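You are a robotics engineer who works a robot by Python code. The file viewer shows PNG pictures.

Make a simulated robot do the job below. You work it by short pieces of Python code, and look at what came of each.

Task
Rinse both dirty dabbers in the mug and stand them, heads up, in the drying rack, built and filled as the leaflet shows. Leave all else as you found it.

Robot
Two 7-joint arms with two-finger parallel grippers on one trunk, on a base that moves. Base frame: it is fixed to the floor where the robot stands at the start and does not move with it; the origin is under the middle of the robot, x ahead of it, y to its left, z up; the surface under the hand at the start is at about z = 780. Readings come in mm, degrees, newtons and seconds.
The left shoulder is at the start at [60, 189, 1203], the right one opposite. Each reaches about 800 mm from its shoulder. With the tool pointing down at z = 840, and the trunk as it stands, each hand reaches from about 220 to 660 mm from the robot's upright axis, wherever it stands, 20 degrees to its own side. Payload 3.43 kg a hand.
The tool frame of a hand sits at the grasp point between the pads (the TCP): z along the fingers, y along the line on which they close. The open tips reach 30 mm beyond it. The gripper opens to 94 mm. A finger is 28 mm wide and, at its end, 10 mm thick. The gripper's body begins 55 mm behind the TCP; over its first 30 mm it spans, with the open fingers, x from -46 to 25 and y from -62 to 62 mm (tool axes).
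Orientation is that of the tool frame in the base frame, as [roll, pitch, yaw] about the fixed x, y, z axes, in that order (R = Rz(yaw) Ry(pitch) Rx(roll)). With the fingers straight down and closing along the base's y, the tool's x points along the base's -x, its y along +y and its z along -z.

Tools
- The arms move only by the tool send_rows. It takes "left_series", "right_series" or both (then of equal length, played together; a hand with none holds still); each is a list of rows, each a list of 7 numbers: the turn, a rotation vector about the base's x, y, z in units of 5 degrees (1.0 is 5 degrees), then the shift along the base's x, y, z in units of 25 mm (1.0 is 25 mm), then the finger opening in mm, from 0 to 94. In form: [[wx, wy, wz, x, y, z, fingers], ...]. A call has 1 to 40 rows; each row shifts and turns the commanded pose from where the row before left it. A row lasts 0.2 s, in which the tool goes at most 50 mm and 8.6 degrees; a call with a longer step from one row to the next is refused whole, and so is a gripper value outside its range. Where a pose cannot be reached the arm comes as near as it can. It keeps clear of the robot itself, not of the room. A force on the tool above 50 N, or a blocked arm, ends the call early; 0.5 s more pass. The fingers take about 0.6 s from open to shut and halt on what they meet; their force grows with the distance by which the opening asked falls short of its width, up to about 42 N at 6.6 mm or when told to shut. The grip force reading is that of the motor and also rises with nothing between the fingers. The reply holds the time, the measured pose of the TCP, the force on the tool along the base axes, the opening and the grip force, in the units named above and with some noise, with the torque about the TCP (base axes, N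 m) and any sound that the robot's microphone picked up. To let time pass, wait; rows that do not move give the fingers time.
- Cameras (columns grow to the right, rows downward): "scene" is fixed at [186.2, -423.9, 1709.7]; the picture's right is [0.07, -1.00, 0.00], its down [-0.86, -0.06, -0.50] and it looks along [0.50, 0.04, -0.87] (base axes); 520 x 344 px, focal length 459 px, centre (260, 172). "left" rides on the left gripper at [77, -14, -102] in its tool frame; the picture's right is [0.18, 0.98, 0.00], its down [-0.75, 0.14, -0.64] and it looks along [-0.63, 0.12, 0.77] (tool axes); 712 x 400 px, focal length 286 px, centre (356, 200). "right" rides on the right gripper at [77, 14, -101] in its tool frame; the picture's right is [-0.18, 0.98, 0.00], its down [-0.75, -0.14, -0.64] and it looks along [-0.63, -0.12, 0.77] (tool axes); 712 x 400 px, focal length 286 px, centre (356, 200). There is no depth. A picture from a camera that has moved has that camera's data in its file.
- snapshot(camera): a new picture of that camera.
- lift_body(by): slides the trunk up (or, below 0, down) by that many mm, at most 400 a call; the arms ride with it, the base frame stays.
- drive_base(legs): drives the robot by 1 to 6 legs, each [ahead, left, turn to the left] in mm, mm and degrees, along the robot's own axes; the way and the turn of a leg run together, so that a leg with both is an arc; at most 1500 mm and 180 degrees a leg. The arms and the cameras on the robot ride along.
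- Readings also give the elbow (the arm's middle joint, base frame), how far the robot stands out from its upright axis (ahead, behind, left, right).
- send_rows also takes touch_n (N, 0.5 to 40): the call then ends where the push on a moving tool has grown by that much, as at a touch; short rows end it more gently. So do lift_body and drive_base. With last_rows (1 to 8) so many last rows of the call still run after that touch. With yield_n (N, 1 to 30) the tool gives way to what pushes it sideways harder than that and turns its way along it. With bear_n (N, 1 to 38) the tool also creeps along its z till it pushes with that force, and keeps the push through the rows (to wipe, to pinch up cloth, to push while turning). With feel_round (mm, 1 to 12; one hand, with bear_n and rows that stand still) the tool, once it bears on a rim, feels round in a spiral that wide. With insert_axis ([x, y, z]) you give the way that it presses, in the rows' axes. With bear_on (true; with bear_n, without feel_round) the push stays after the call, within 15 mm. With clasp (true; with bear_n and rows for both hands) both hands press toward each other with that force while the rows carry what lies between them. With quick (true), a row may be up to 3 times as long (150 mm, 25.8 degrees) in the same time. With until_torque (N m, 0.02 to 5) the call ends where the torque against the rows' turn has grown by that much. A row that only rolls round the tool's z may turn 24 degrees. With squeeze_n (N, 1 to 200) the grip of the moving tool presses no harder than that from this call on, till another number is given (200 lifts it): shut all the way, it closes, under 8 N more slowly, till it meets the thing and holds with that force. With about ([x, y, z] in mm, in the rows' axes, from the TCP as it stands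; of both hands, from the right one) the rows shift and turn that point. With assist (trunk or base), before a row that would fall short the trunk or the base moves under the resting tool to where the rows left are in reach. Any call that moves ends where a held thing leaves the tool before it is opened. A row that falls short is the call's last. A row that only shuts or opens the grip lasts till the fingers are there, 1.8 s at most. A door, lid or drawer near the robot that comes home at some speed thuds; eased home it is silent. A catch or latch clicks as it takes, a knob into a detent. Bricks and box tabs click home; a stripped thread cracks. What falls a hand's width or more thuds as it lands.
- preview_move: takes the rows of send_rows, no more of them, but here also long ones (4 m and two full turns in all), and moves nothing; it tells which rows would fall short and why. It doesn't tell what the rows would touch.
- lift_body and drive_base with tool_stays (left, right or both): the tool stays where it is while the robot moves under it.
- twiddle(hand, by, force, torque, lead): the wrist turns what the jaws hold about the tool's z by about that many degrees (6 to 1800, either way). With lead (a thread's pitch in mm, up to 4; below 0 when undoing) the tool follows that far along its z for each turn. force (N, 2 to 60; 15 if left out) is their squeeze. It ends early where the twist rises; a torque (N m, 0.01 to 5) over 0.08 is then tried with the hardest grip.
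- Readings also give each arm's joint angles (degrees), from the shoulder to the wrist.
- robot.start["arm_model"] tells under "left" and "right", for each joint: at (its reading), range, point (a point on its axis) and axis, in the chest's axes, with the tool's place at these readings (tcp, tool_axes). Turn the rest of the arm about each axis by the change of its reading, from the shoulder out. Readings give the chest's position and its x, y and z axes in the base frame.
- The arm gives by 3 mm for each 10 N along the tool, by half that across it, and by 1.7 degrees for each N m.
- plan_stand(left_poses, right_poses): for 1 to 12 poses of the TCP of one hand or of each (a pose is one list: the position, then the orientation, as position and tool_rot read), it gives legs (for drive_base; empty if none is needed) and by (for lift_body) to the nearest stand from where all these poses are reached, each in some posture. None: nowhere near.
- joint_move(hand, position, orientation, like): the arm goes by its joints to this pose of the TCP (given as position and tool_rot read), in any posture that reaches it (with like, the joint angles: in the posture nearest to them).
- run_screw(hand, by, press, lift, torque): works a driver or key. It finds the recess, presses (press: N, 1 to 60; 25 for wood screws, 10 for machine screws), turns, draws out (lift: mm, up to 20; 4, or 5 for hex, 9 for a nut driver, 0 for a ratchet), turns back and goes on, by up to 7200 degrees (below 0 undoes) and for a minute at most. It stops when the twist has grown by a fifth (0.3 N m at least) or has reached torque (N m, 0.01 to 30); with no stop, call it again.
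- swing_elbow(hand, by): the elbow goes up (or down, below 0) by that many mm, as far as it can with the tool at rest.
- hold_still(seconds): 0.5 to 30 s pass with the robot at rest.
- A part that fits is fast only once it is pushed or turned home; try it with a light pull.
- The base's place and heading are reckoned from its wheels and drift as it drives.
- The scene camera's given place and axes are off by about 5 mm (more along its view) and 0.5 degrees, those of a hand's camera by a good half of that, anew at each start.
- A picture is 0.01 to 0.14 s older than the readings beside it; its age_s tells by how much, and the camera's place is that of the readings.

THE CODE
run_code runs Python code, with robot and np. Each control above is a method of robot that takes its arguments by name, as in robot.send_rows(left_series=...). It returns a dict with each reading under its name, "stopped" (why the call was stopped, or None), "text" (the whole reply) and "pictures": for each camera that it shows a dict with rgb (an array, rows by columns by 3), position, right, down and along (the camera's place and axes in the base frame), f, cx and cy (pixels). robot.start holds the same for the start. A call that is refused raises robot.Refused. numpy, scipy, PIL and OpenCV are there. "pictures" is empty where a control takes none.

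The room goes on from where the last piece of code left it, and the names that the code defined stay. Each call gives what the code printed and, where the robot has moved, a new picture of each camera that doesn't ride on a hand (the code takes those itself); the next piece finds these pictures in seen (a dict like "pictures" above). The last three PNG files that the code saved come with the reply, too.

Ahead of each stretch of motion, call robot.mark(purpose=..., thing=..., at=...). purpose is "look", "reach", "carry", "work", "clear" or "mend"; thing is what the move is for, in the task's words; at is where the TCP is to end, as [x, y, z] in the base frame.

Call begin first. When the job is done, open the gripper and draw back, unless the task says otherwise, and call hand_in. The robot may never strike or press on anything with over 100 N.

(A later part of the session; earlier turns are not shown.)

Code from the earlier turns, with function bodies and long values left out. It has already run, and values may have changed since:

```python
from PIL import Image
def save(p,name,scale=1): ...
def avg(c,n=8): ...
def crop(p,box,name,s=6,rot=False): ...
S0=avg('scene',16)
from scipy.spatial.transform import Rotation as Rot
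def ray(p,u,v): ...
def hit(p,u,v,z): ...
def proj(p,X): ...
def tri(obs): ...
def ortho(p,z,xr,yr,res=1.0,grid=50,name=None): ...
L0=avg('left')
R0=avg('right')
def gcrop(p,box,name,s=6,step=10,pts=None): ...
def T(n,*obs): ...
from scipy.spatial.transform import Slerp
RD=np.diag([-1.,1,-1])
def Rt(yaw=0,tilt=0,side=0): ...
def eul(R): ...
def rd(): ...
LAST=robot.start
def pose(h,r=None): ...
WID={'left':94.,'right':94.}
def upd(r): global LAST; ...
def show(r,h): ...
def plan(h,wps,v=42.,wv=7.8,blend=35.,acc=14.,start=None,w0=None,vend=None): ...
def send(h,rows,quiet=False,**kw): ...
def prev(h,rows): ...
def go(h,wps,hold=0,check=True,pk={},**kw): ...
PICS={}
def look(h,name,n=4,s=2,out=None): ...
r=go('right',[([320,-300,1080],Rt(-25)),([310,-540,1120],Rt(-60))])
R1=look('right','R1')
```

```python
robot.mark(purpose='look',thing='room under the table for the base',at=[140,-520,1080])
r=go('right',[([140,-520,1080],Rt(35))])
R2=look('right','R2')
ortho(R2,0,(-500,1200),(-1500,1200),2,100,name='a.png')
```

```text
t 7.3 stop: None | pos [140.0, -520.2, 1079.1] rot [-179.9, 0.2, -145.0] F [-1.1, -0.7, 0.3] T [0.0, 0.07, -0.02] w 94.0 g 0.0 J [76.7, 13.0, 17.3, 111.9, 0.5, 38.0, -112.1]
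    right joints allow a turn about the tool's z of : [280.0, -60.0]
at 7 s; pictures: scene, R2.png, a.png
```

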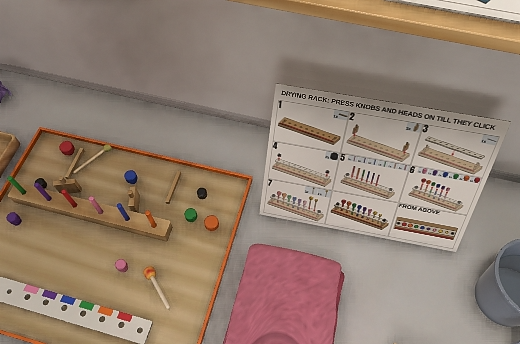

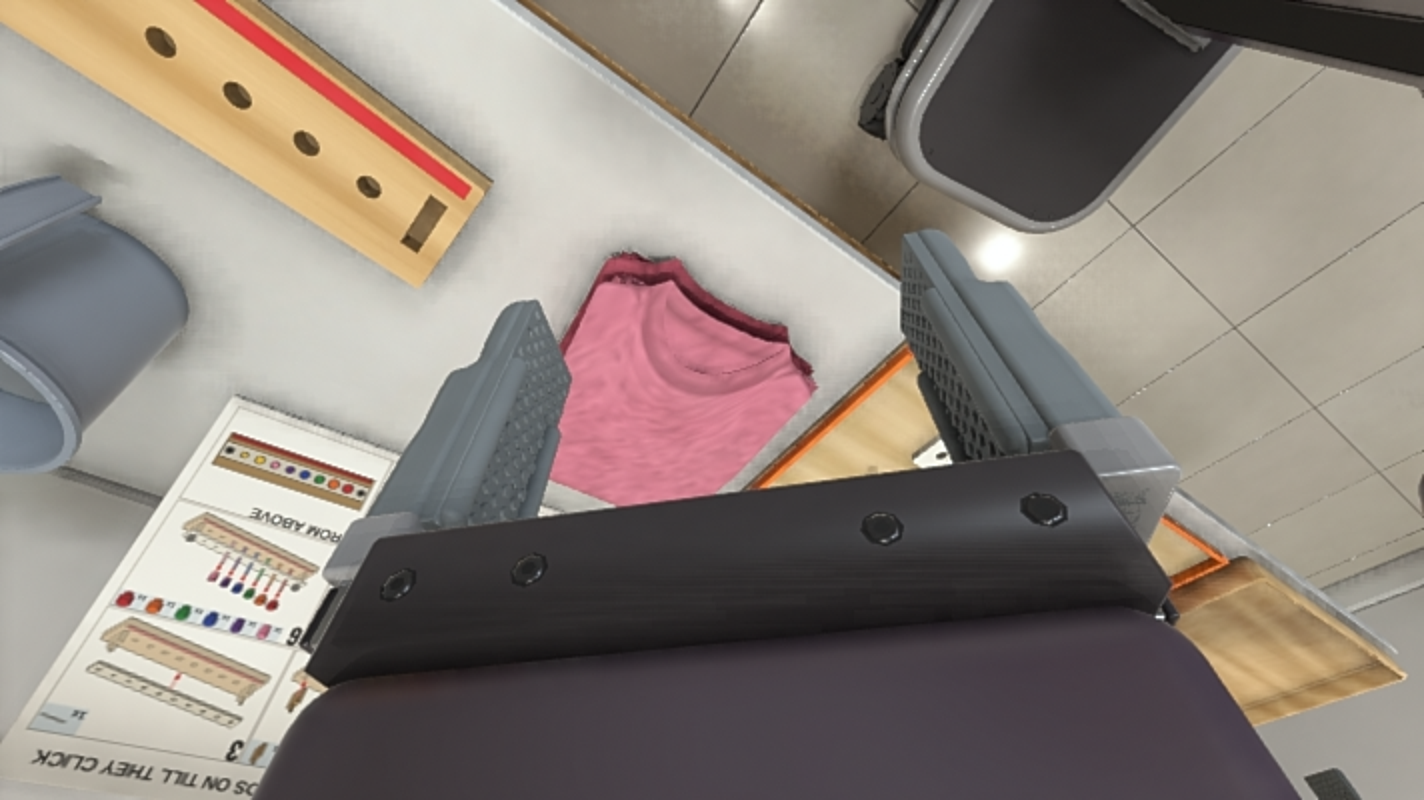

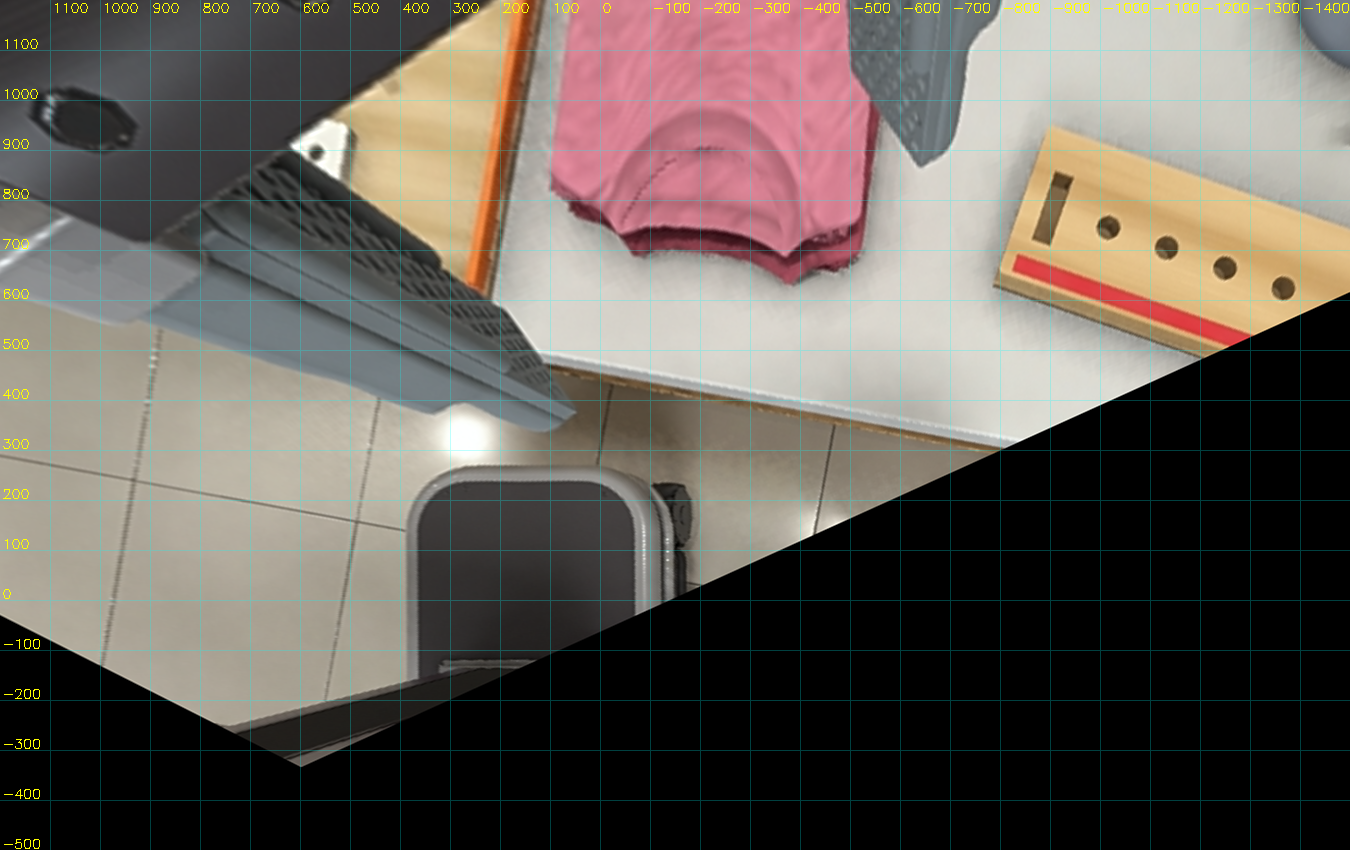

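```python
def toolcam(p):
    R=p['R'];q=dict(p)
    q['position']=R.T@(p['position']-p['tcp'])
    for k in ['right','down','along']: q[k]=R.T@p[k]
    return q
for n in ['L0','R0','R1','R2']:
    q=toolcam(PICS[n]); print(n,q['position'],[np.round(q[k],4).tolist() for k in ['right','down','along']])
def two(p,b1,b2,s,name,step=10):
    gcrop(p,b1,'t1.png',s,step);gcrop(p,b2,'t2.png',s,step)
    a=np.array(Image.open('t1.png'));b=np.array(Image.open('t2.png'))
    Image.fromarray(np.hstack([a,b])).save(name)
two(R1,(220,135,300,275),(440,100,520,240),8,'a.png')
two(L0,(190,100,270,240),(420,135,500,275),8,'b.png')
import os; os.remove('t1.png'); os.remove('t2.png')
```

```text
L0 [  76.4  -14.7 -101. ] [[0.1831, 0.983, -0.0008], [-0.755, 0.1401, -0.6405], [-0.6296, 0.1178, 0.768]]
R0 [  77.8   15.9 -101.8] [[-0.1821, 0.9833, -0.0023], [-0.7548, -0.1412, -0.6406], [-0.6301, -0.1149, 0.7679]]
R1 [ 79.2  14.7 -99.5] [[-0.1858, 0.9826, -0.0002], [-0.754, -0.1427, -0.6411], [-0.63, -0.119, 0.7674]]
R2 [  77.2   15.6 -102.3] [[-0.1843, 0.9829, -0.0027], [-0.7522, -0.1428, -0.6432], [-0.6326, -0.1166, 0.7657]]
at 7 s; pictures: a.png, b.png
```

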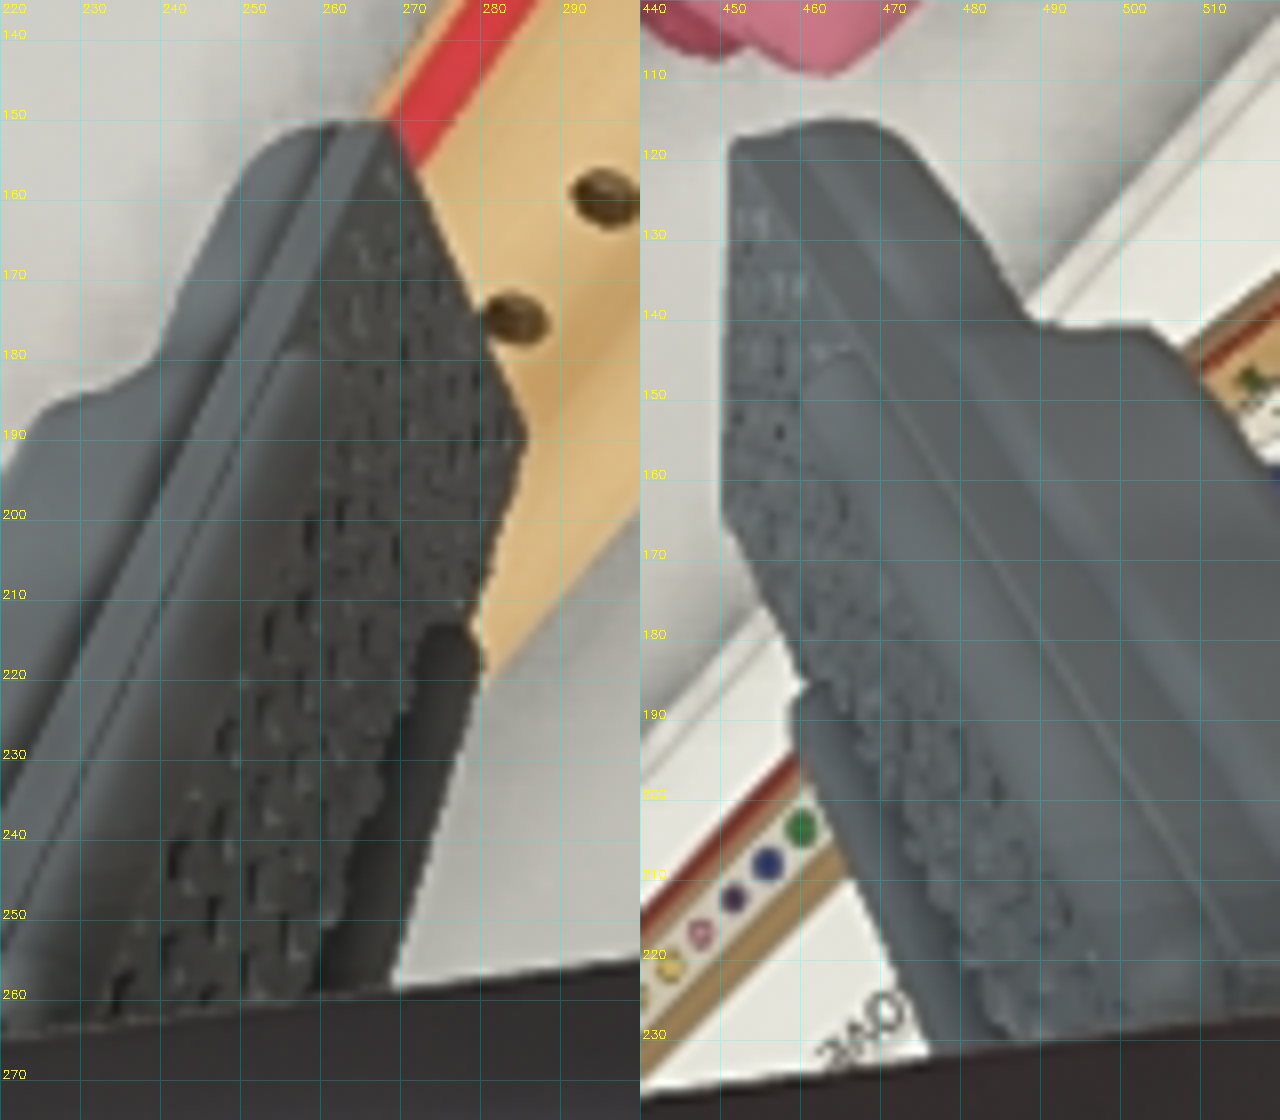

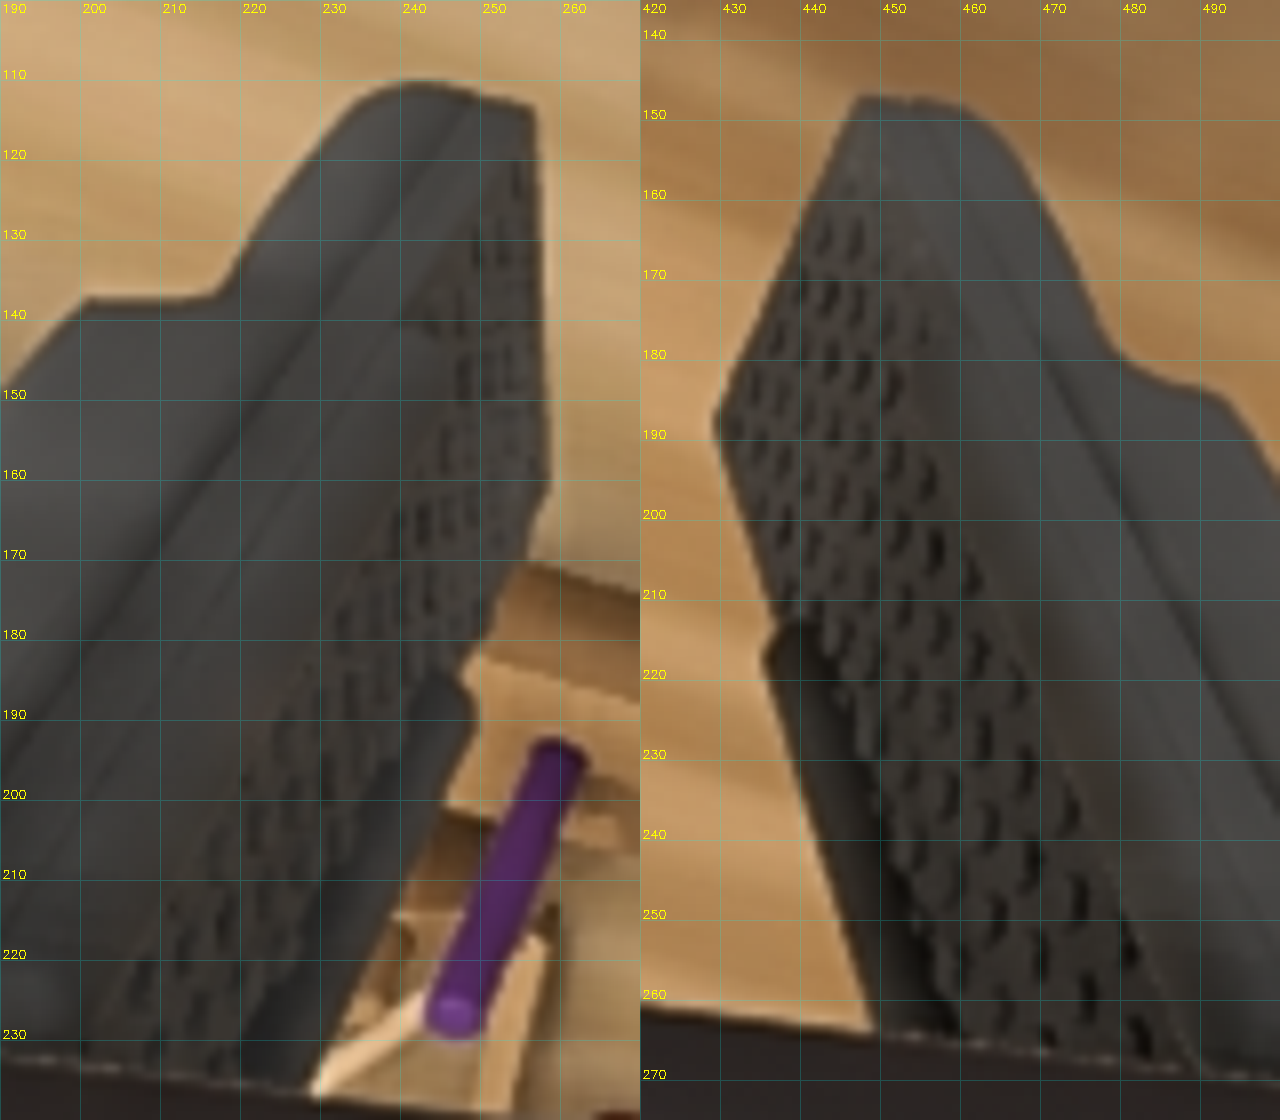

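```python
np.set_printoptions(suppress=True,precision=2,linewidth=160)
for h in ['left','right']:
    A=[]
    for i in range(8):
        p=robot.snapshot(camera=h)['pictures'][h]; A.append(np.r_[p['position'],p['along']*1000,p['right']*1000])
    A=np.array(A);print(h,A.mean(0),A.std(0))
print(L0['position'],R2['position'])
def onplane(q,u,v,ax,val):
    o,d=ray(q,u,v);return o+d*(val-o[ax])/d[ax]
q=toolcam(R0);q['position']=np.array([77.,14,-101])
for u,v,y in [(268.8,150,-47),(286.2,189.7,-47),(451.1,117.3,47),(450,164.3,47)]: print('R',onplane(q,u,v,1,y),onplane(q,u,v,2,30))
q=toolcam(L0);q['position']=np.array([77.,-14,-102])
for u,v,y in [(256.8,113,-47),(258.9,160.5,-47),(446.8,147,47),(428.6,187.5,47)]: print('L',onplane(q,u,v,1,y),onplane(q,u,v,2,30))
```

```text
left [ 308.6  135.9 1133.5  629.2  119.  -768.1 -184.2  982.8    1.3] [0. 0. 0. 0. 0. 0. 0. 0. 0.]
right [  67.4 -551.8 1181.1  588.   267.8 -763.3 -412.8  910.8    1.6] [0. 0. 0. 0. 0. 0. 0. 0. 0.]
[ 308.4  137.3 1133.6] [  67.4 -551.8 1181.1]
R [  7.7 -47.   36.8] [ 11.12 -43.99  30.  ]
R [-20.46 -47.    37.11] [-15.44 -43.86  30.  ]
R [15.29 47.   23.36] [11.99 48.76 30.  ]
R [-10.11  47.    22.84] [-15.14  48.91  30.  ]
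L [ 19.38 -47.    17.71] [ 13.46 -50.39  30.  ]
L [ -5.5 -47.   18.3] [-13.53 -50.21  30.  ]
L [11.78 47.   31.9 ] [12.71 46.13 30.  ]
L [-15.95  47.    32.43] [-14.26  45.9   30.  ]
at 7 s; pictures: none, as the robot has not moved
```

```python
A=[];B=[]
for i in range(4):
    r=upd(robot.hold_still(seconds=0.5))
    p=robot.snapshot(camera='right')['pictures']['right']
    A.append(np.r_[p['position'],p['along']*1000,p['right']*1000]);B.append(np.r_[r['right_position'],r['right_tool_rot'],r['right_joint angles'],r['right_wrist_force']])
print(np.array(A));print(np.array(B)); print(R1['position'])
```

```text
[[  67.5 -551.6 1181.3  587.7  266.4 -764.  -410.7  911.8    2. ]
 [  67.6 -552.  1180.3  587.9  266.1 -763.9 -410.2  912.     2. ]
 [  67.6 -552.  1180.3  587.9  266.2 -763.9 -410.2  912.     2.1]
 [  67.6 -552.  1180.3  587.9  266.2 -763.9 -410.2  912.     2.1]]
[[ 140.  -520.1 1079.2  180.     0.2 -145.    76.7   13.    17.2  111.9    0.3   38.  -111.8    0.     0.     0.2]
 [ 140.1 -520.1 1079.2  179.8    0.2 -145.2   76.7   13.    17.2  111.8    0.3   38.  -111.8   -0.9    0.9    0. ]
 [ 140.1 -520.1 1079.2  179.8    0.2 -145.2   76.7   13.    17.2  111.8    0.3   38.  -111.8    0.8   -0.1    0.3]
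 [ 140.1 -520.1 1079.2  179.8    0.2 -145.2   76.7   13.    17.2  111.8    0.3   38.  -111.8   -0.6    0.     0. ]]
[ 282.2 -463.4 1221.5]
at 9 s; pictures: scene
```

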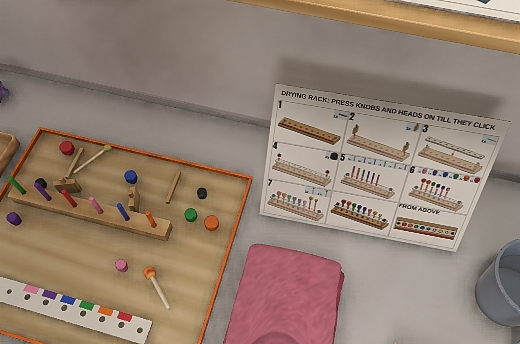

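```python
from scipy.optimize import least_squares
def orth(M):
    u,s,vt=np.linalg.svd(M);return u@vt
NOM={'right':(np.array([77.,14,-101.3]),orth(np.array([[-0.1835,0.983,0],[-0.7545,-0.1410,-0.641],[-0.630,-0.1176,0.7675]]).T)),
     'left':(np.array([77.,-14,-101.5]),orth(np.array([[0.1835,0.983,0],[-0.7545,0.1410,-0.641],[-0.630,0.1176,0.7675]]).T))}
CAL={'left':np.zeros(6),'right':np.zeros(6),'scene':np.zeros(6)}
def mk(pos,M,f,cx,cy,rgb=None): return dict(position=pos,right=M[:,0],down=M[:,1],along=M[:,2],f=f,cx=cx,cy=cy,rgb=rgb)
def tcam(h,c=None,rgb=None):
    c=CAL[h] if c is None else c
    return mk(NOM[h][0]+c[:3],Rot.from_rotvec(np.radians(c[3:])).as_matrix()@NOM[h][1],286.2,356,200,rgb)
def cal(p,c=None,dp=None):
    """calibrated world camera"""
    if 'hand' not in p:
        c=CAL['scene'] if c is None else c
        M=orth(np.array([p['right'],p['down'],p['along']]).T)
        return mk(p['position']+c[:3],Rot.from_rotvec(np.radians(c[3:])).as_matrix()@M,p['f'],p['cx'],p['cy'],p['rgb'])
    h=p['hand'];t=tcam(h,c)
    Mc=orth(np.array([p['right'],p['down'],p['along']]).T)
    R2_=Mc@NOM[h][1].T; R=orth(R2_+p['R']); tcp=0.5*(p['tcp']+p['position']-R@NOM[h][0])
    if dp is not None: tcp=tcp+dp[:3]; R=Rot.from_rotvec(np.radians(dp[3:])).as_matrix()@R
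    q=mk(tcp+R@t['position'],R@np.array([t['right'],t['down'],t['along']]).T,286.2,356,200,p['rgb']); q['tcp']=tcp;q['R']=R
    return q
TIPS=[('right',94,1,-1,268.8,150),('right',94,-1,-1,286.2,189.7),('right',94,1,1,451.1,117.3),('right',94,-1,1,450,164.3),
      ('left',93.8,1,-1,256.8,113),('left',93.8,-1,-1,258.9,160.5),('left',93.8,1,1,446.8,147),('left',93.8,-1,1,428.6,187.5)]
PICS['S2']=avg('scene',8);S2=PICS['S2']
def blob(p,u,v,r=7,dark=True):
    g=p['rgb'].astype(float).mean(2);u0=int(u)-r;v0=int(v)-r
    w=g[v0:v0+2*r+1,u0:u0+2*r+1]
    edge=np.r_[w[0],w[-1],w[:,0],w[:,-1]];bg=np.median(edge)
    core=g[int(v)-1:int(v)+2,int(u)-1:int(u)+2].mean()
    m=np.clip((bg-w)/(0.7*(bg-core)),0,1);m=np.clip((m-.25)/.75,0,1)
    from scipy import ndimage as ni
    lb,_=ni.label(m>0);m=m*(lb==lb[r,r])
    yy,xx=np.mgrid[:w.shape[0],:w.shape[1]]
    return u0+.5+(m*xx).sum()/m.sum(),v0+.5+(m*yy).sum()/m.sum()
gcrop(S2,(0,265,170,344),'a.png',8)
gcrop(R2,(40,0,280,240),'b.png',5)
```

```text
at 9 s; pictures: a.png, b.png
```

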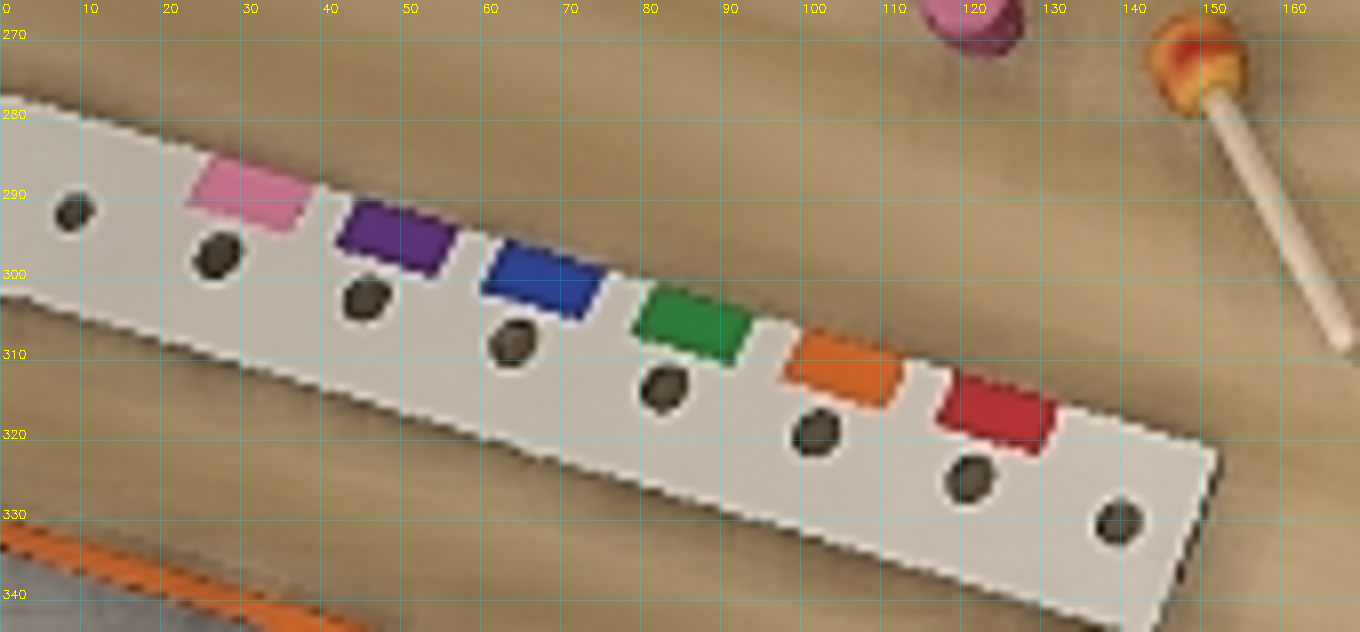

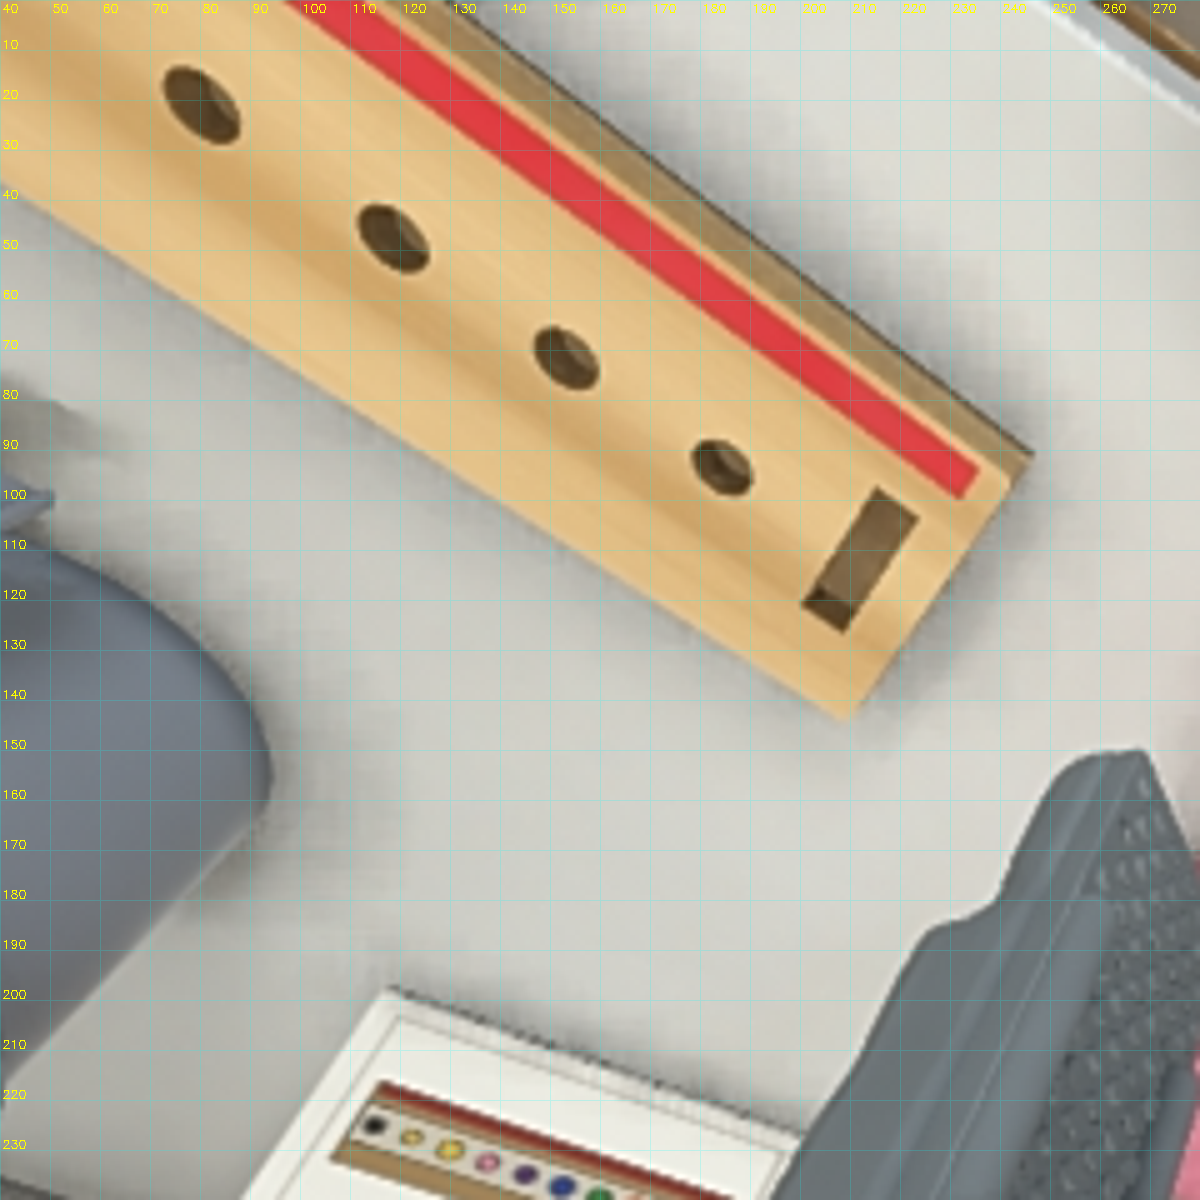

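```python
OBS={}
def ob(n,**k):
    OBS.setdefault(n,{}).update(k)
sS=[(139.8,330.3),(121.2,324.8),(102.2,319.1),(83.2,313.4),(64.3,307.8),(45.8,302.3),(27.3,296.9),(9.2,291.5)]
sR=[(321,112.3),(361.4,112.4),(403.7,112.7),(446.2,112.9),(488.3,113.1),(530.4,113.4),(572.5,113.6),(614.4,114),(656.5,114.2),(696.2,114.4)]
sL={5:(209.7,11.2),6:(250.6,28.5),7:(289,44.8),8:(325,60),9:(357.2,73.7)}
for i in range(10):
    ob('s%d'%i,R0=sR[i])
    if i<8: ob('s%d'%i,S0=sS[i])
    if i in sL: ob('s%d'%i,L0=sL[i])
ob('pinkH',S0=(120.6,264.6),R0=(398.3,209),L0=(81.5,74))
ob('purpH',S0=(12,217.5),R0=(612,231),L0=(311,174.5))
ob('greenS',S0=(9.6,178.2),R0=(626,308),L0=(293.8,239))
ob('greenSb',S0=(24,192.5),R0=(590.7,264),L0=(300.7,206))
ob('orangeS',S0=(147.5,212.7),L0=(14.5,168.3));ob('orangeSb',S0=(154,225.5),L0=(62,139.5))
ob('blueS',S0=(118.8,205.2),L0=(80.5,185));ob('pinkS',S0=(91.3,198.3),L0=(140.3,199.7));ob('purpS',S0=(36.5,184.7),L0=(247,227))
ob('dab1',S0=(149.7,273),L0=(31,50),R0=(348.5,201))
ob('holdb',S0=(166.8,240.8),L0=(51,108.6),R0=(343.3,239.3));ob('holdt',S0=(164.7,236.2),L0=(30,119))
ob('knobB',S0=(201.7,192.5),L0=(33.5,180.5));ob('greenH',S0=(190.3,214),L0=(15,151));ob('pegB',S0=(130.3,192.2),L0=(110.5,197))
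ob('b1',R1=(308.4,143.6),R2=(184.4,93.5));ob('b2',R1=(295.6,159.8),R2=(153.3,71.6));ob('b3',R1=(284.2,174.8),R2=(118.7,47.7))
ob('sl_fl',R1=(310.6,115.2),R2=(223.8,103.6));ob('sl_fr',R1=(306.8,120.8),R2=(215.4,97.2));ob('sl_bl',R1=(335.2,132.4),R2=(209,126.8));ob('sl_br',R1=(331,137.8),R2=(200,121))
ob('b_fl_b',R1=(302.5,93.2),R2=(247,90.8));ob('b_fl_t',R1=(300.7,97.3),R2=(242.3,96.7));ob('b_bl_t',R1=(353.1,136),R2=(209.6,144.5))
ob('leafR',S0=(456,251.7),R1=(417.6,218.3),R2=(117.3,197.3));ob('leafL',S0=(259.5,214),R1=(604,6))
def bundle(OBS,sig=0.5):
    names=list(OBS);views=sorted({v for o in OBS.values() for v in o if 'hand' in PICS[v]})
    X0=np.array([tri([(cal(PICS[v]),*uv) for v,uv in OBS[n].items()])[0] for n in names])
    def unpack(x): return {'left':x[:6],'right':x[6:12],'scene':x[12:18]},x[18],dict(zip(views,x[19:19+6*len(views)].reshape(-1,6))),x[19+6*len(views):].reshape(-1,3)
    def res(x):
        C,a,D,X=unpack(x);out=[]
        cams={v:cal(PICS[v],C[PICS[v].get('hand','scene')],D.get(v)) for v in {v for o in OBS.values() for v in o}}
        for n,P_ in zip(names,X):
            for v,uv in OBS[n].items(): out+=list((proj(cams[v],P_)-uv)/(sig*(0.6 if v[0]=='S' else 1)))
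        for h,w,sx,sy,u,v in TIPS: out+=list((proj(tcam(h,C[h]),[sx*a,sy*w/2,30])-[u,v])/0.5)
        for h in ['left','right']: out+=list(C[h]/[2,2,2,.3,.3,.3])
        out+=list(C['scene']/[6,6,8,.6,.6,.6])
        for v in views: out+=list(D[v]/[.7,.7,.7,.12,.12,.12])
        return np.array(out)
    x0=np.r_[CAL['left'],CAL['right'],CAL['scene'],13.4,np.zeros(6*len(views)),X0.ravel()]
    s=least_squares(res,x0,loss='soft_l1');C,a,D,X=unpack(s.x)
    print('rms',np.sqrt(np.mean(s.fun**2)),'a',a);print(C);print(D)
    return C,D,dict(zip(names,X))
C,D,X=bundle(OBS)
for k in X: print(k,X[k])
for h,w,sx,sy,u,v in TIPS: print(proj(tcam(h,C[h]),[sx*13.4,sy*w/2,30])-[u,v],end=' ')
CAL.update(C)
```

```text
rms 0.4036664458103304 a 13.382801802796385
{'left': array([-1.17,  2.5 ,  3.  ,  0.07, -0.13, -0.15]), 'right': array([ 2.47, -1.76, -1.55, -0.07,  0.16,  0.18]), 'scene': array([ -1.38,  -2.95, -11.16,  -0.16,   0.32,   0.06])}
{'L0': array([ 0.01,  0.02, -0.16,  0.01, -0.  , -0.03]), 'R0': array([-0.  ,  0.01,  0.16,  0.02,  0.  ,  0.01]), 'R1': array([ 0.13,  0.02,  0.03,  0.  , -0.  ,  0.09]), 'R2': array([-0.11, -0.01,  0.02, -0.01, -0.01, -0.06])}
s0 [ 336.11 -189.92  794.79]
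s1 [ 343.31 -152.72  794.85]
s2 [ 351.29 -113.78  794.01]
s3 [359.33 -74.33 793.11]
s4 [367.11 -35.06 792.85]
s5 [374.72   3.92 793.04]
s6 [382.39  43.17 793.  ]
s7 [390.26  82.4  792.76]
s8 [397.87 121.65 792.77]
s9 [405.25 158.95 792.59]
pinkH [ 455.27 -130.62  811.34]
purpH [540.   120.72 810.06]
greenS [597.05 112.26 878.19]
greenSb [596.69 111.31 814.78]
orangeS [ 541.6  -182.45  879.  ]
orangeSb [ 541.59 -182.55  815.53]
blueS [ 552.89 -123.19  879.17]
pinkS [564.04 -65.08 878.36]
purpS [586.49  53.36 878.02]
dab1 [ 446.52 -187.27  795.12]
holdb [ 520.49 -208.14  785.04]
holdt [ 520.3 -208.5  814.2]
knobB [ 632.43 -268.21  800.44]
greenH [ 574.19 -253.18  811.78]
pegB [ 599.09 -128.04  845.9 ]
b1 [ 282.87 -706.51  801.59]
b2 [ 269.23 -743.6   802.23]
b3 [ 256.35 -781.21  802.2 ]
sl_fl [ 274.85 -656.76  803.08]
sl_fr [ 271.39 -668.6   801.25]
sl_bl [ 318.62 -671.67  802.69]
sl_br [ 315.17 -684.24  801.47]
b_fl_b [ 254.62 -635.73  782.42]
b_fl_t [ 254.8  -635.18  803.33]
b_bl_t [ 347.54 -667.75  803.31]
leafR [ 542.1  -813.79  783.29]
leafL [ 601.54 -397.85  775.21]
[-0.07 -0.1 ] [-0.16 -0.16] [0.04 0.82] [ 0.06 -0.31] [ 0.29 -0.03] [-0.18  0.58] [ 0.02 -0.72] [-0.11  0.1 ]
at 9 s; pictures: none, as the robot has not moved
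```

```python
TH=-10.66
def Rz(a): return Rot.from_euler('z',a,degrees=True).as_matrix()
def uv(X): return Rz(-TH)@np.asarray(X,float)
def xy(U): return Rz(TH)@np.asarray(U,float)
Sc=cal(S2)
PT={}
for n,u,v,z in [('pegA',62,179.3,846),('pegB',130.3,192.2,846),('knobA',39.8,182.3,801),('knobB',201.7,192.5,801),('redH',66,147.3,812),('blueH',130.3,176,812),('orangeH',211.3,222.3,812),('greenH',190.3,214,812),('pinkH',120.6,264.6,812),('purpH',12,217.5,811),
   ('greenS',9.6,178.2,878.5),('purpS',36.5,184.7,878.5),('redS',63.5,191.5,878.5),('pinkS',91.3,198.3,878.5),('blueS',118.8,205.2,878.5),('orangeS',147.5,212.7,878.5),
   ('d2head',107.3,147.7,795),('d2tip',74,172.3,789),('d1head',149.7,273,795),('d1tip',168,308,810),
   ('A1',53.2,181.3,830),('A2',53.5,185,830),('A3',75,183,830),('A4',74,178.5,830),('B1',128.5,205.5,830),('B2',134.3,205.7,830),('B3',135.3,186.5,830),('B4',130,186.3,830)]:
    PT[n]=hit(Sc,u,v,z);print(n,PT[n],uv(PT[n]))
gcrop(S2,(30,135,150,220),'a.png',12)
```

```text
pegA [618.8   22.42 846.  ] [603.98 136.5  846.  ]
pegB [ 599.24 -127.99  846.  ] [612.57 -14.93 846.  ]
knobA [630.64  93.03 801.  ] [602.55 208.08 801.  ]
knobB [ 631.92 -268.39  801.  ] [ 670.66 -146.87  801.  ]
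redH [718.71  54.98 812.  ] [696.14 186.97 812.  ]
blueH [ 655.39 -107.58  812.  ] [663.98  15.51 812.  ]
orangeH [ 558.55 -299.78  812.  ] [ 604.37 -191.28  812.  ]
greenH [ 574.14 -253.21  812.  ] [ 611.07 -142.64  812.  ]
pinkH [ 454.66 -131.03  812.  ] [471.05 -44.66 812.  ]
purpH [539.02 119.54 811.  ] [507.61 217.18 811.  ]
greenS [596.9 112.3 878.5] [565.82 220.78 878.5 ]
purpS [586.26  53.08 878.5 ] [566.32 160.61 878.5 ]
redS [575.13  -5.63 878.5 ] [566.24 100.86 878.5 ]
pinkS [564.3  -64.98 878.5 ] [566.58  40.52 878.5 ]
blueS [ 553.38 -122.86  878.5 ] [566.55 -18.38 878.5 ]
orangeS [ 541.53 -182.4   878.5 ] [565.93 -79.08 878.5 ]
d2head [734.99 -32.03 795.  ] [728.23 104.48 795.  ]
d2tip [667.65  30.42 789.  ] [650.5 153.4 789. ]
d1head [ 446.93 -187.56  795.  ] [ 473.91 -101.65  795.  ]
d1tip [ 377.75 -239.28  810.  ] [ 415.49 -165.28  810.  ]
A1 [620.75  48.3  830.  ] [601.1  162.29 830.  ]
A2 [611.97  45.01 830.  ] [593.08 157.44 830.  ]
A3 [620.13   0.51 830.  ] [609.33 115.21 830.  ]
A4 [630.79   5.63 830.  ] [618.86 122.22 830.  ]
B1 [ 575.98 -125.22  830.  ] [589.21 -16.51 830.  ]
B2 [ 576.42 -137.39  830.  ] [591.89 -28.39 830.  ]
B3 [ 621.29 -130.13  830.  ] [634.64 -12.96 830.  ]
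B4 [ 620.93 -118.75  830.  ] [632.18  -1.84 830.  ]
at 9 s; pictures: a.png
```

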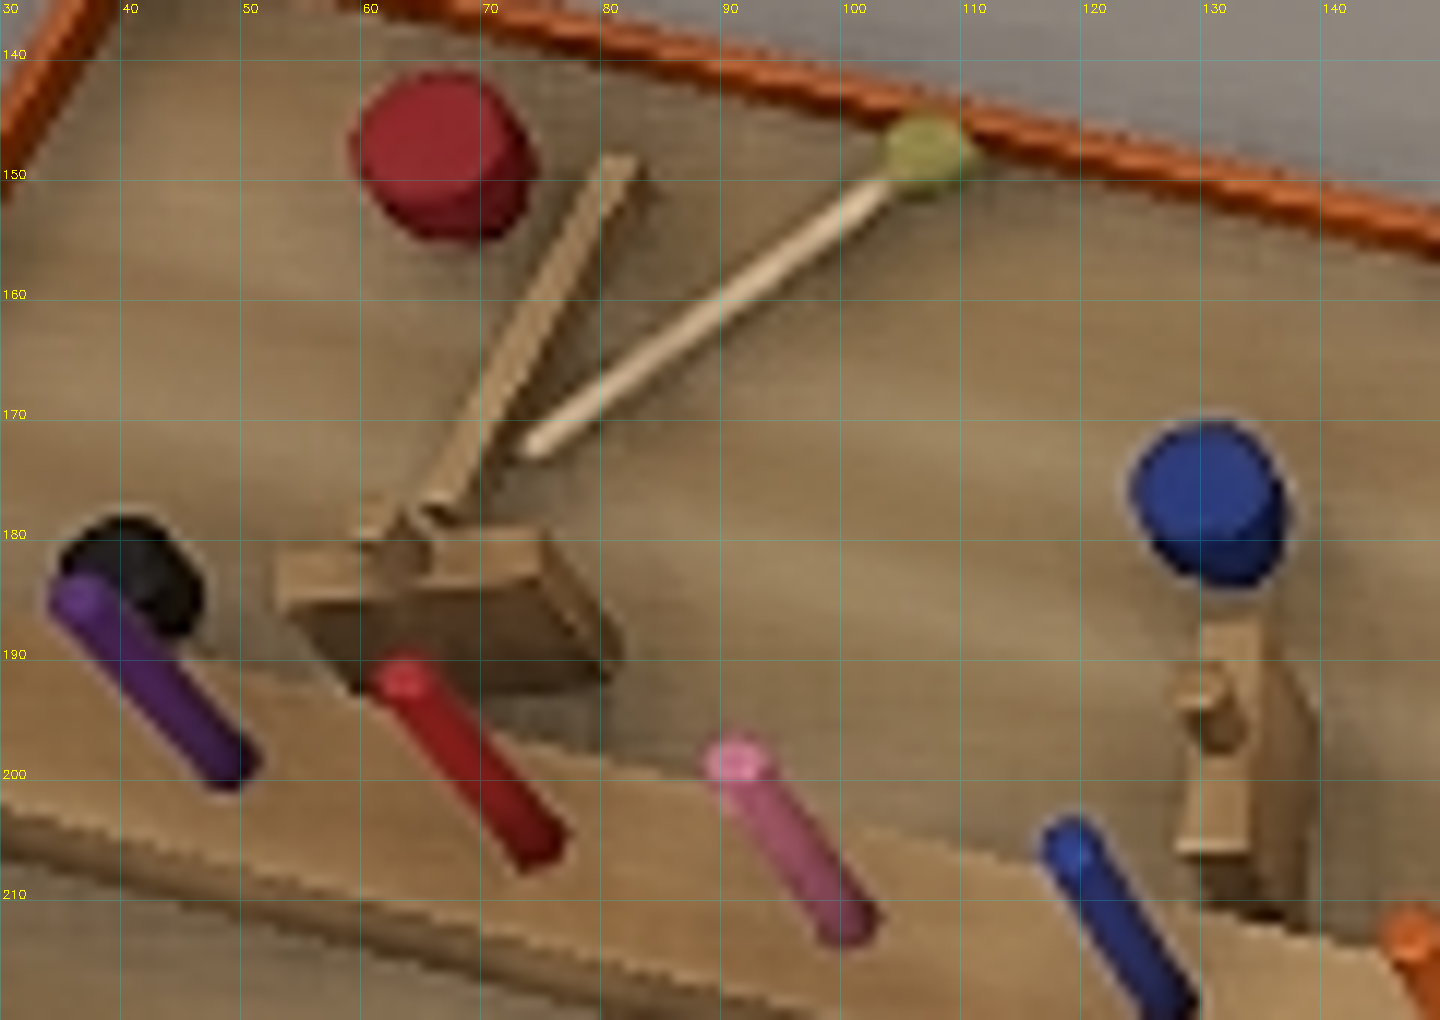

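```python
DR=np.zeros(3)  # drift: odo = Rz(a)*world + (x,y)
def W2O(X):
    return Rz(DR[2])@np.asarray(X,float)+[DR[0],DR[1],0]
def O2W(X):
    return Rz(-DR[2])@(np.asarray(X,float)-[DR[0],DR[1],0])
def U(u,v,z): return W2O(xy([u,v,z]))
def O2U(X): return uv(O2W(X))
def RU(yaw=0,tilt=0,side=0): return Rt(yaw+TH+DR[2],tilt,side)
def drive_to(u,v,hd=0,**kw):
    x,y,a=LAST['robot x, y, heading'];t=U(u,v,0);da=hd+TH+DR[2]-a
    if abs(da)<1.0: da=0
    d=Rz(-a-da/2)@(t-[x,y,0]);k=np.sinc(np.radians(da/2)/np.pi);d=d/k
    r=upd(robot.drive_base(legs=[[float(d[0]),float(d[1]),float(da)]],**kw))
    x,y,a=r['robot x, y, heading'];print('drive',r['stopped'],'t',r['time_s'],O2U([x,y,0]),a-TH-DR[2],{k:r[k] for k in r if k not in robot.start and k!='pictures'},'w',r['left_width'],r['right_width'])
    return r
def pad(rows,n,front=0,w=None):
    rows=[[0,0,0,0,0,0,w]]*front+rows
    return rows+[[0,0,0,0,0,0,rows[-1][6]]]*(n-len(rows))
def go2(lw,rw,hold=0,pk={},dl=0,dr=0,pkl=None,pkr=None,**kw):
    a=plan('left',lw,**(pkl or pk));b=plan('right',rw,**(pkr or pk));n=max(len(a)+dl,len(b)+dr)+hold
    a=pad(a,n,dl,WID['left']);b=pad(b,n,dr,WID['right'])
    t=robot.preview_move(left_series=a,right_series=b)['text']
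    if 'every row is in reach' not in t: raise RuntimeError(t)
    r=upd(robot.send_rows(left_series=a,right_series=b,**kw));WID['left']=a[-1][6];WID['right']=b[-1][6]
    show(r,'left');show(r,'right');return r
robot.mark(purpose='reach',thing='rack posts',at=U(612,-15,915).tolist())
r=drive_to(130,30)
print(r['text'])
```

```text
drive None t 11.1 [124.19  31.11   0.  ] 0.2599999999999998 {} w 93.8 94.0
time_s: 11.1
left_position: [535.9, 85.8, 1032.2]
left_tool_rot: [-180.0, -0.1, 169.6]
left_wrist_force: [0.5, 0.4, 0.2]
left_ft_torque: [-0.04, -0.03, 0.02]
left_width: 93.8
left_gripper_force: 0.1
left_joint angles: [-6.6, 16.5, 20.8, 114.6, 0.1, 28.1, 6.5]
left_elbow: [382.5, 131.9, 1458.0]
right_position: [174.3, -529.1, 1080.2]
right_tool_rot: [179.9, 0.1, -155.4]
right_wrist_force: [0.3, -0.5, 0.2]
right_ft_torque: [0.01, 0.01, 0.0]
right_width: 94.0
right_gripper_force: 0.0
right_joint angles: [76.6, 13.0, 17.2, 111.8, 0.3, 38.1, -111.7]
right_elbow: [161.6, -339.2, 1475.4]
trunk travel left (down, up): [-775.0, 215.0]
robot x, y, heading: [127.8, 7.6, -10.4]
stands out: [433.0, 263.0, 260.0, 579.0]
chest position: [130.2, 5.0, 1201.5]
chest axes: [[0.9836, -0.1803, -0.0022], [0.1803, 0.9836, 0.001], [0.002, -0.0014, 1.0]]
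at 11 s; pictures: scene
```

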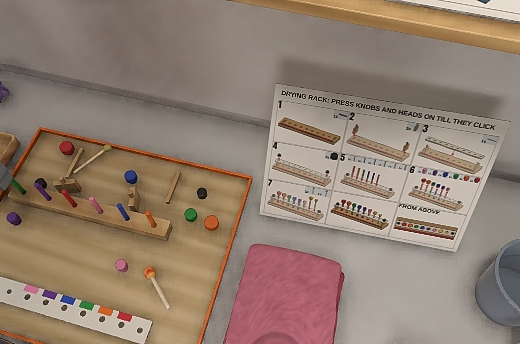

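```python
robot.mark(purpose='reach',thing='left rack post',at=U(604,137,925).tolist())
r=go2([(U(604,137,925),RU(-67.6),30)],[(U(590,-110,950),RU(19.3),30)],dl=4,hold=1)
L3=look('left','L3');R3=look('right','R3')
```

```text
t 15.4 stop: None | pos [617.0, 23.2, 927.5] rot [-179.8, -0.1, 101.7] F [0.7, 0.4, -0.6] T [0.0, 0.02, 0.0] w 29.8 g 0.0 J [-11.4, 44.0, 19.9, 88.4, 0.2, 27.8, -56.6]
    left joints allow a turn about the tool's z of : [110.0, -220.0]
    right joints allow a turn about the tool's z of : [180.0, -160.0]
t 15.4 stop: None | pos [558.6, -218.5, 947.7] rot [-180.0, 0.2, -171.3] F [0.9, 0.3, -0.8] T [0.01, -0.01, 0.05] w 29.8 g 0.0 J [-6.5, 36.9, 22.7, 93.6, 0.0, 26.6, -12.6]
    left joints allow a turn about the tool's z of : [110.0, -220.0]
    right joints allow a turn about the tool's z of : [180.0, -160.0]
at 15 s; pictures: scene, L3.png, R3.png
```

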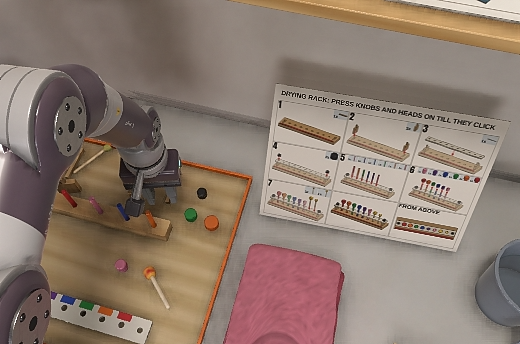

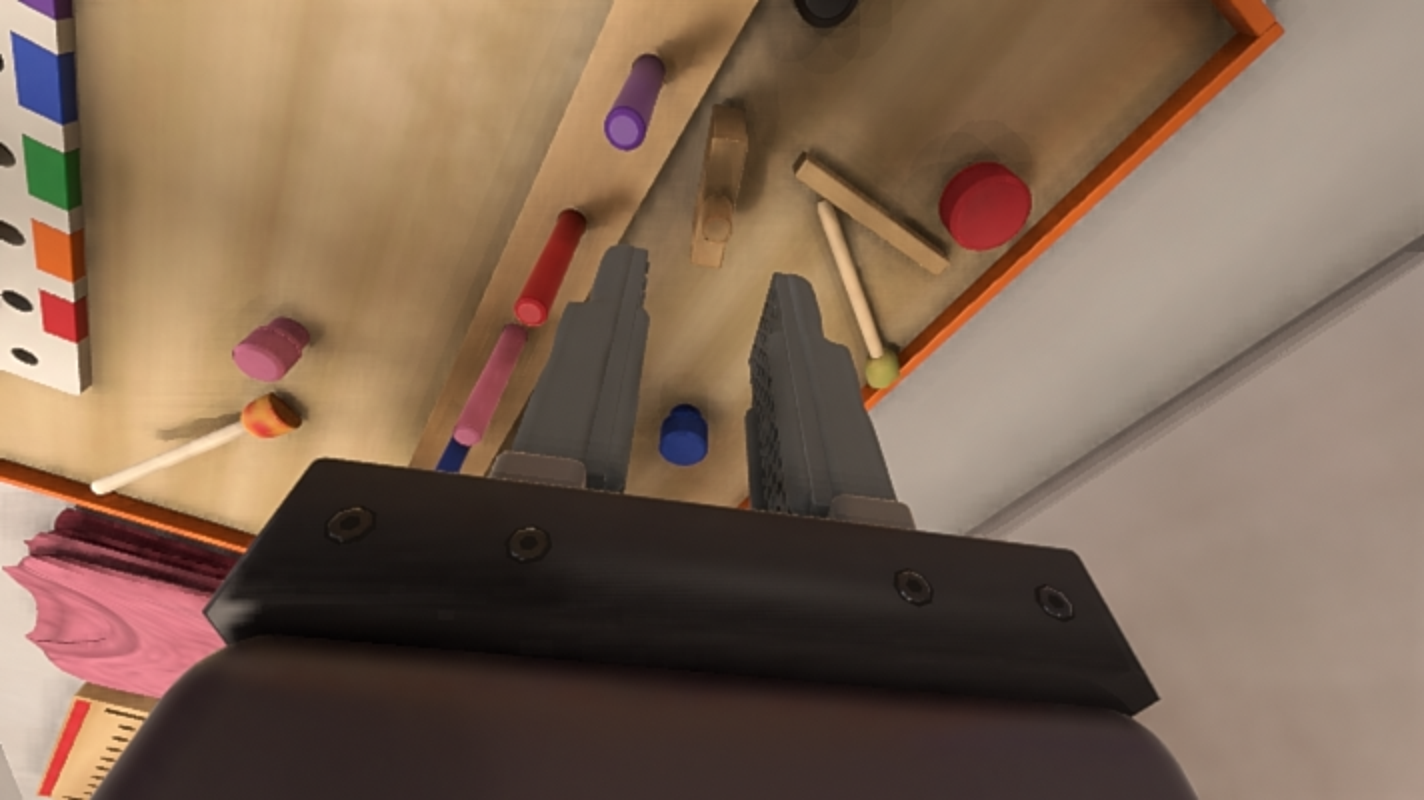

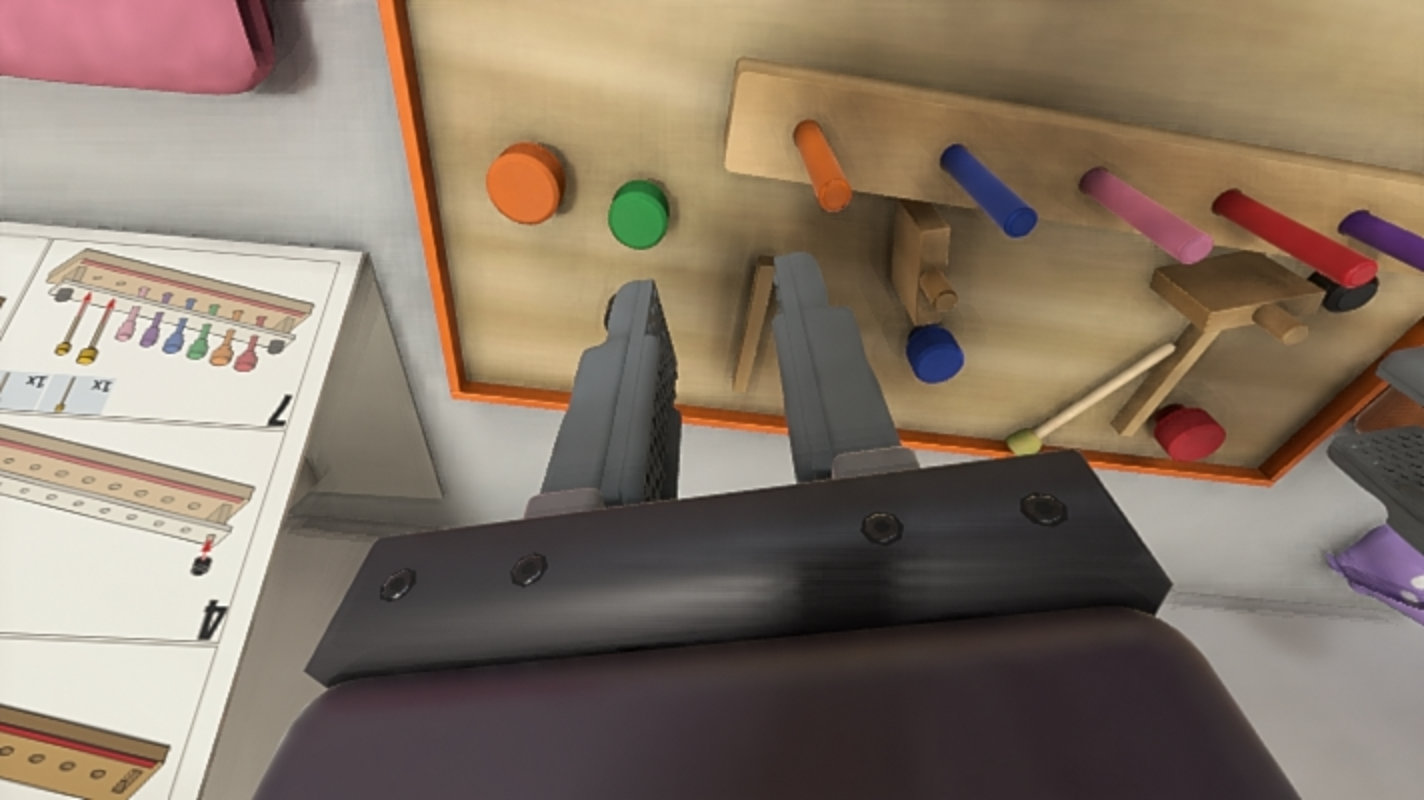

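```python
gcrop(L3,(250,20,430,220),'a.png',7)
gcrop(R3,(430,70,700,200),'b.png',6)
gcrop(R3,(230,20,440,220),'c.png',6)
```

```text
at 15 s; pictures: a.png, b.png, c.png
```

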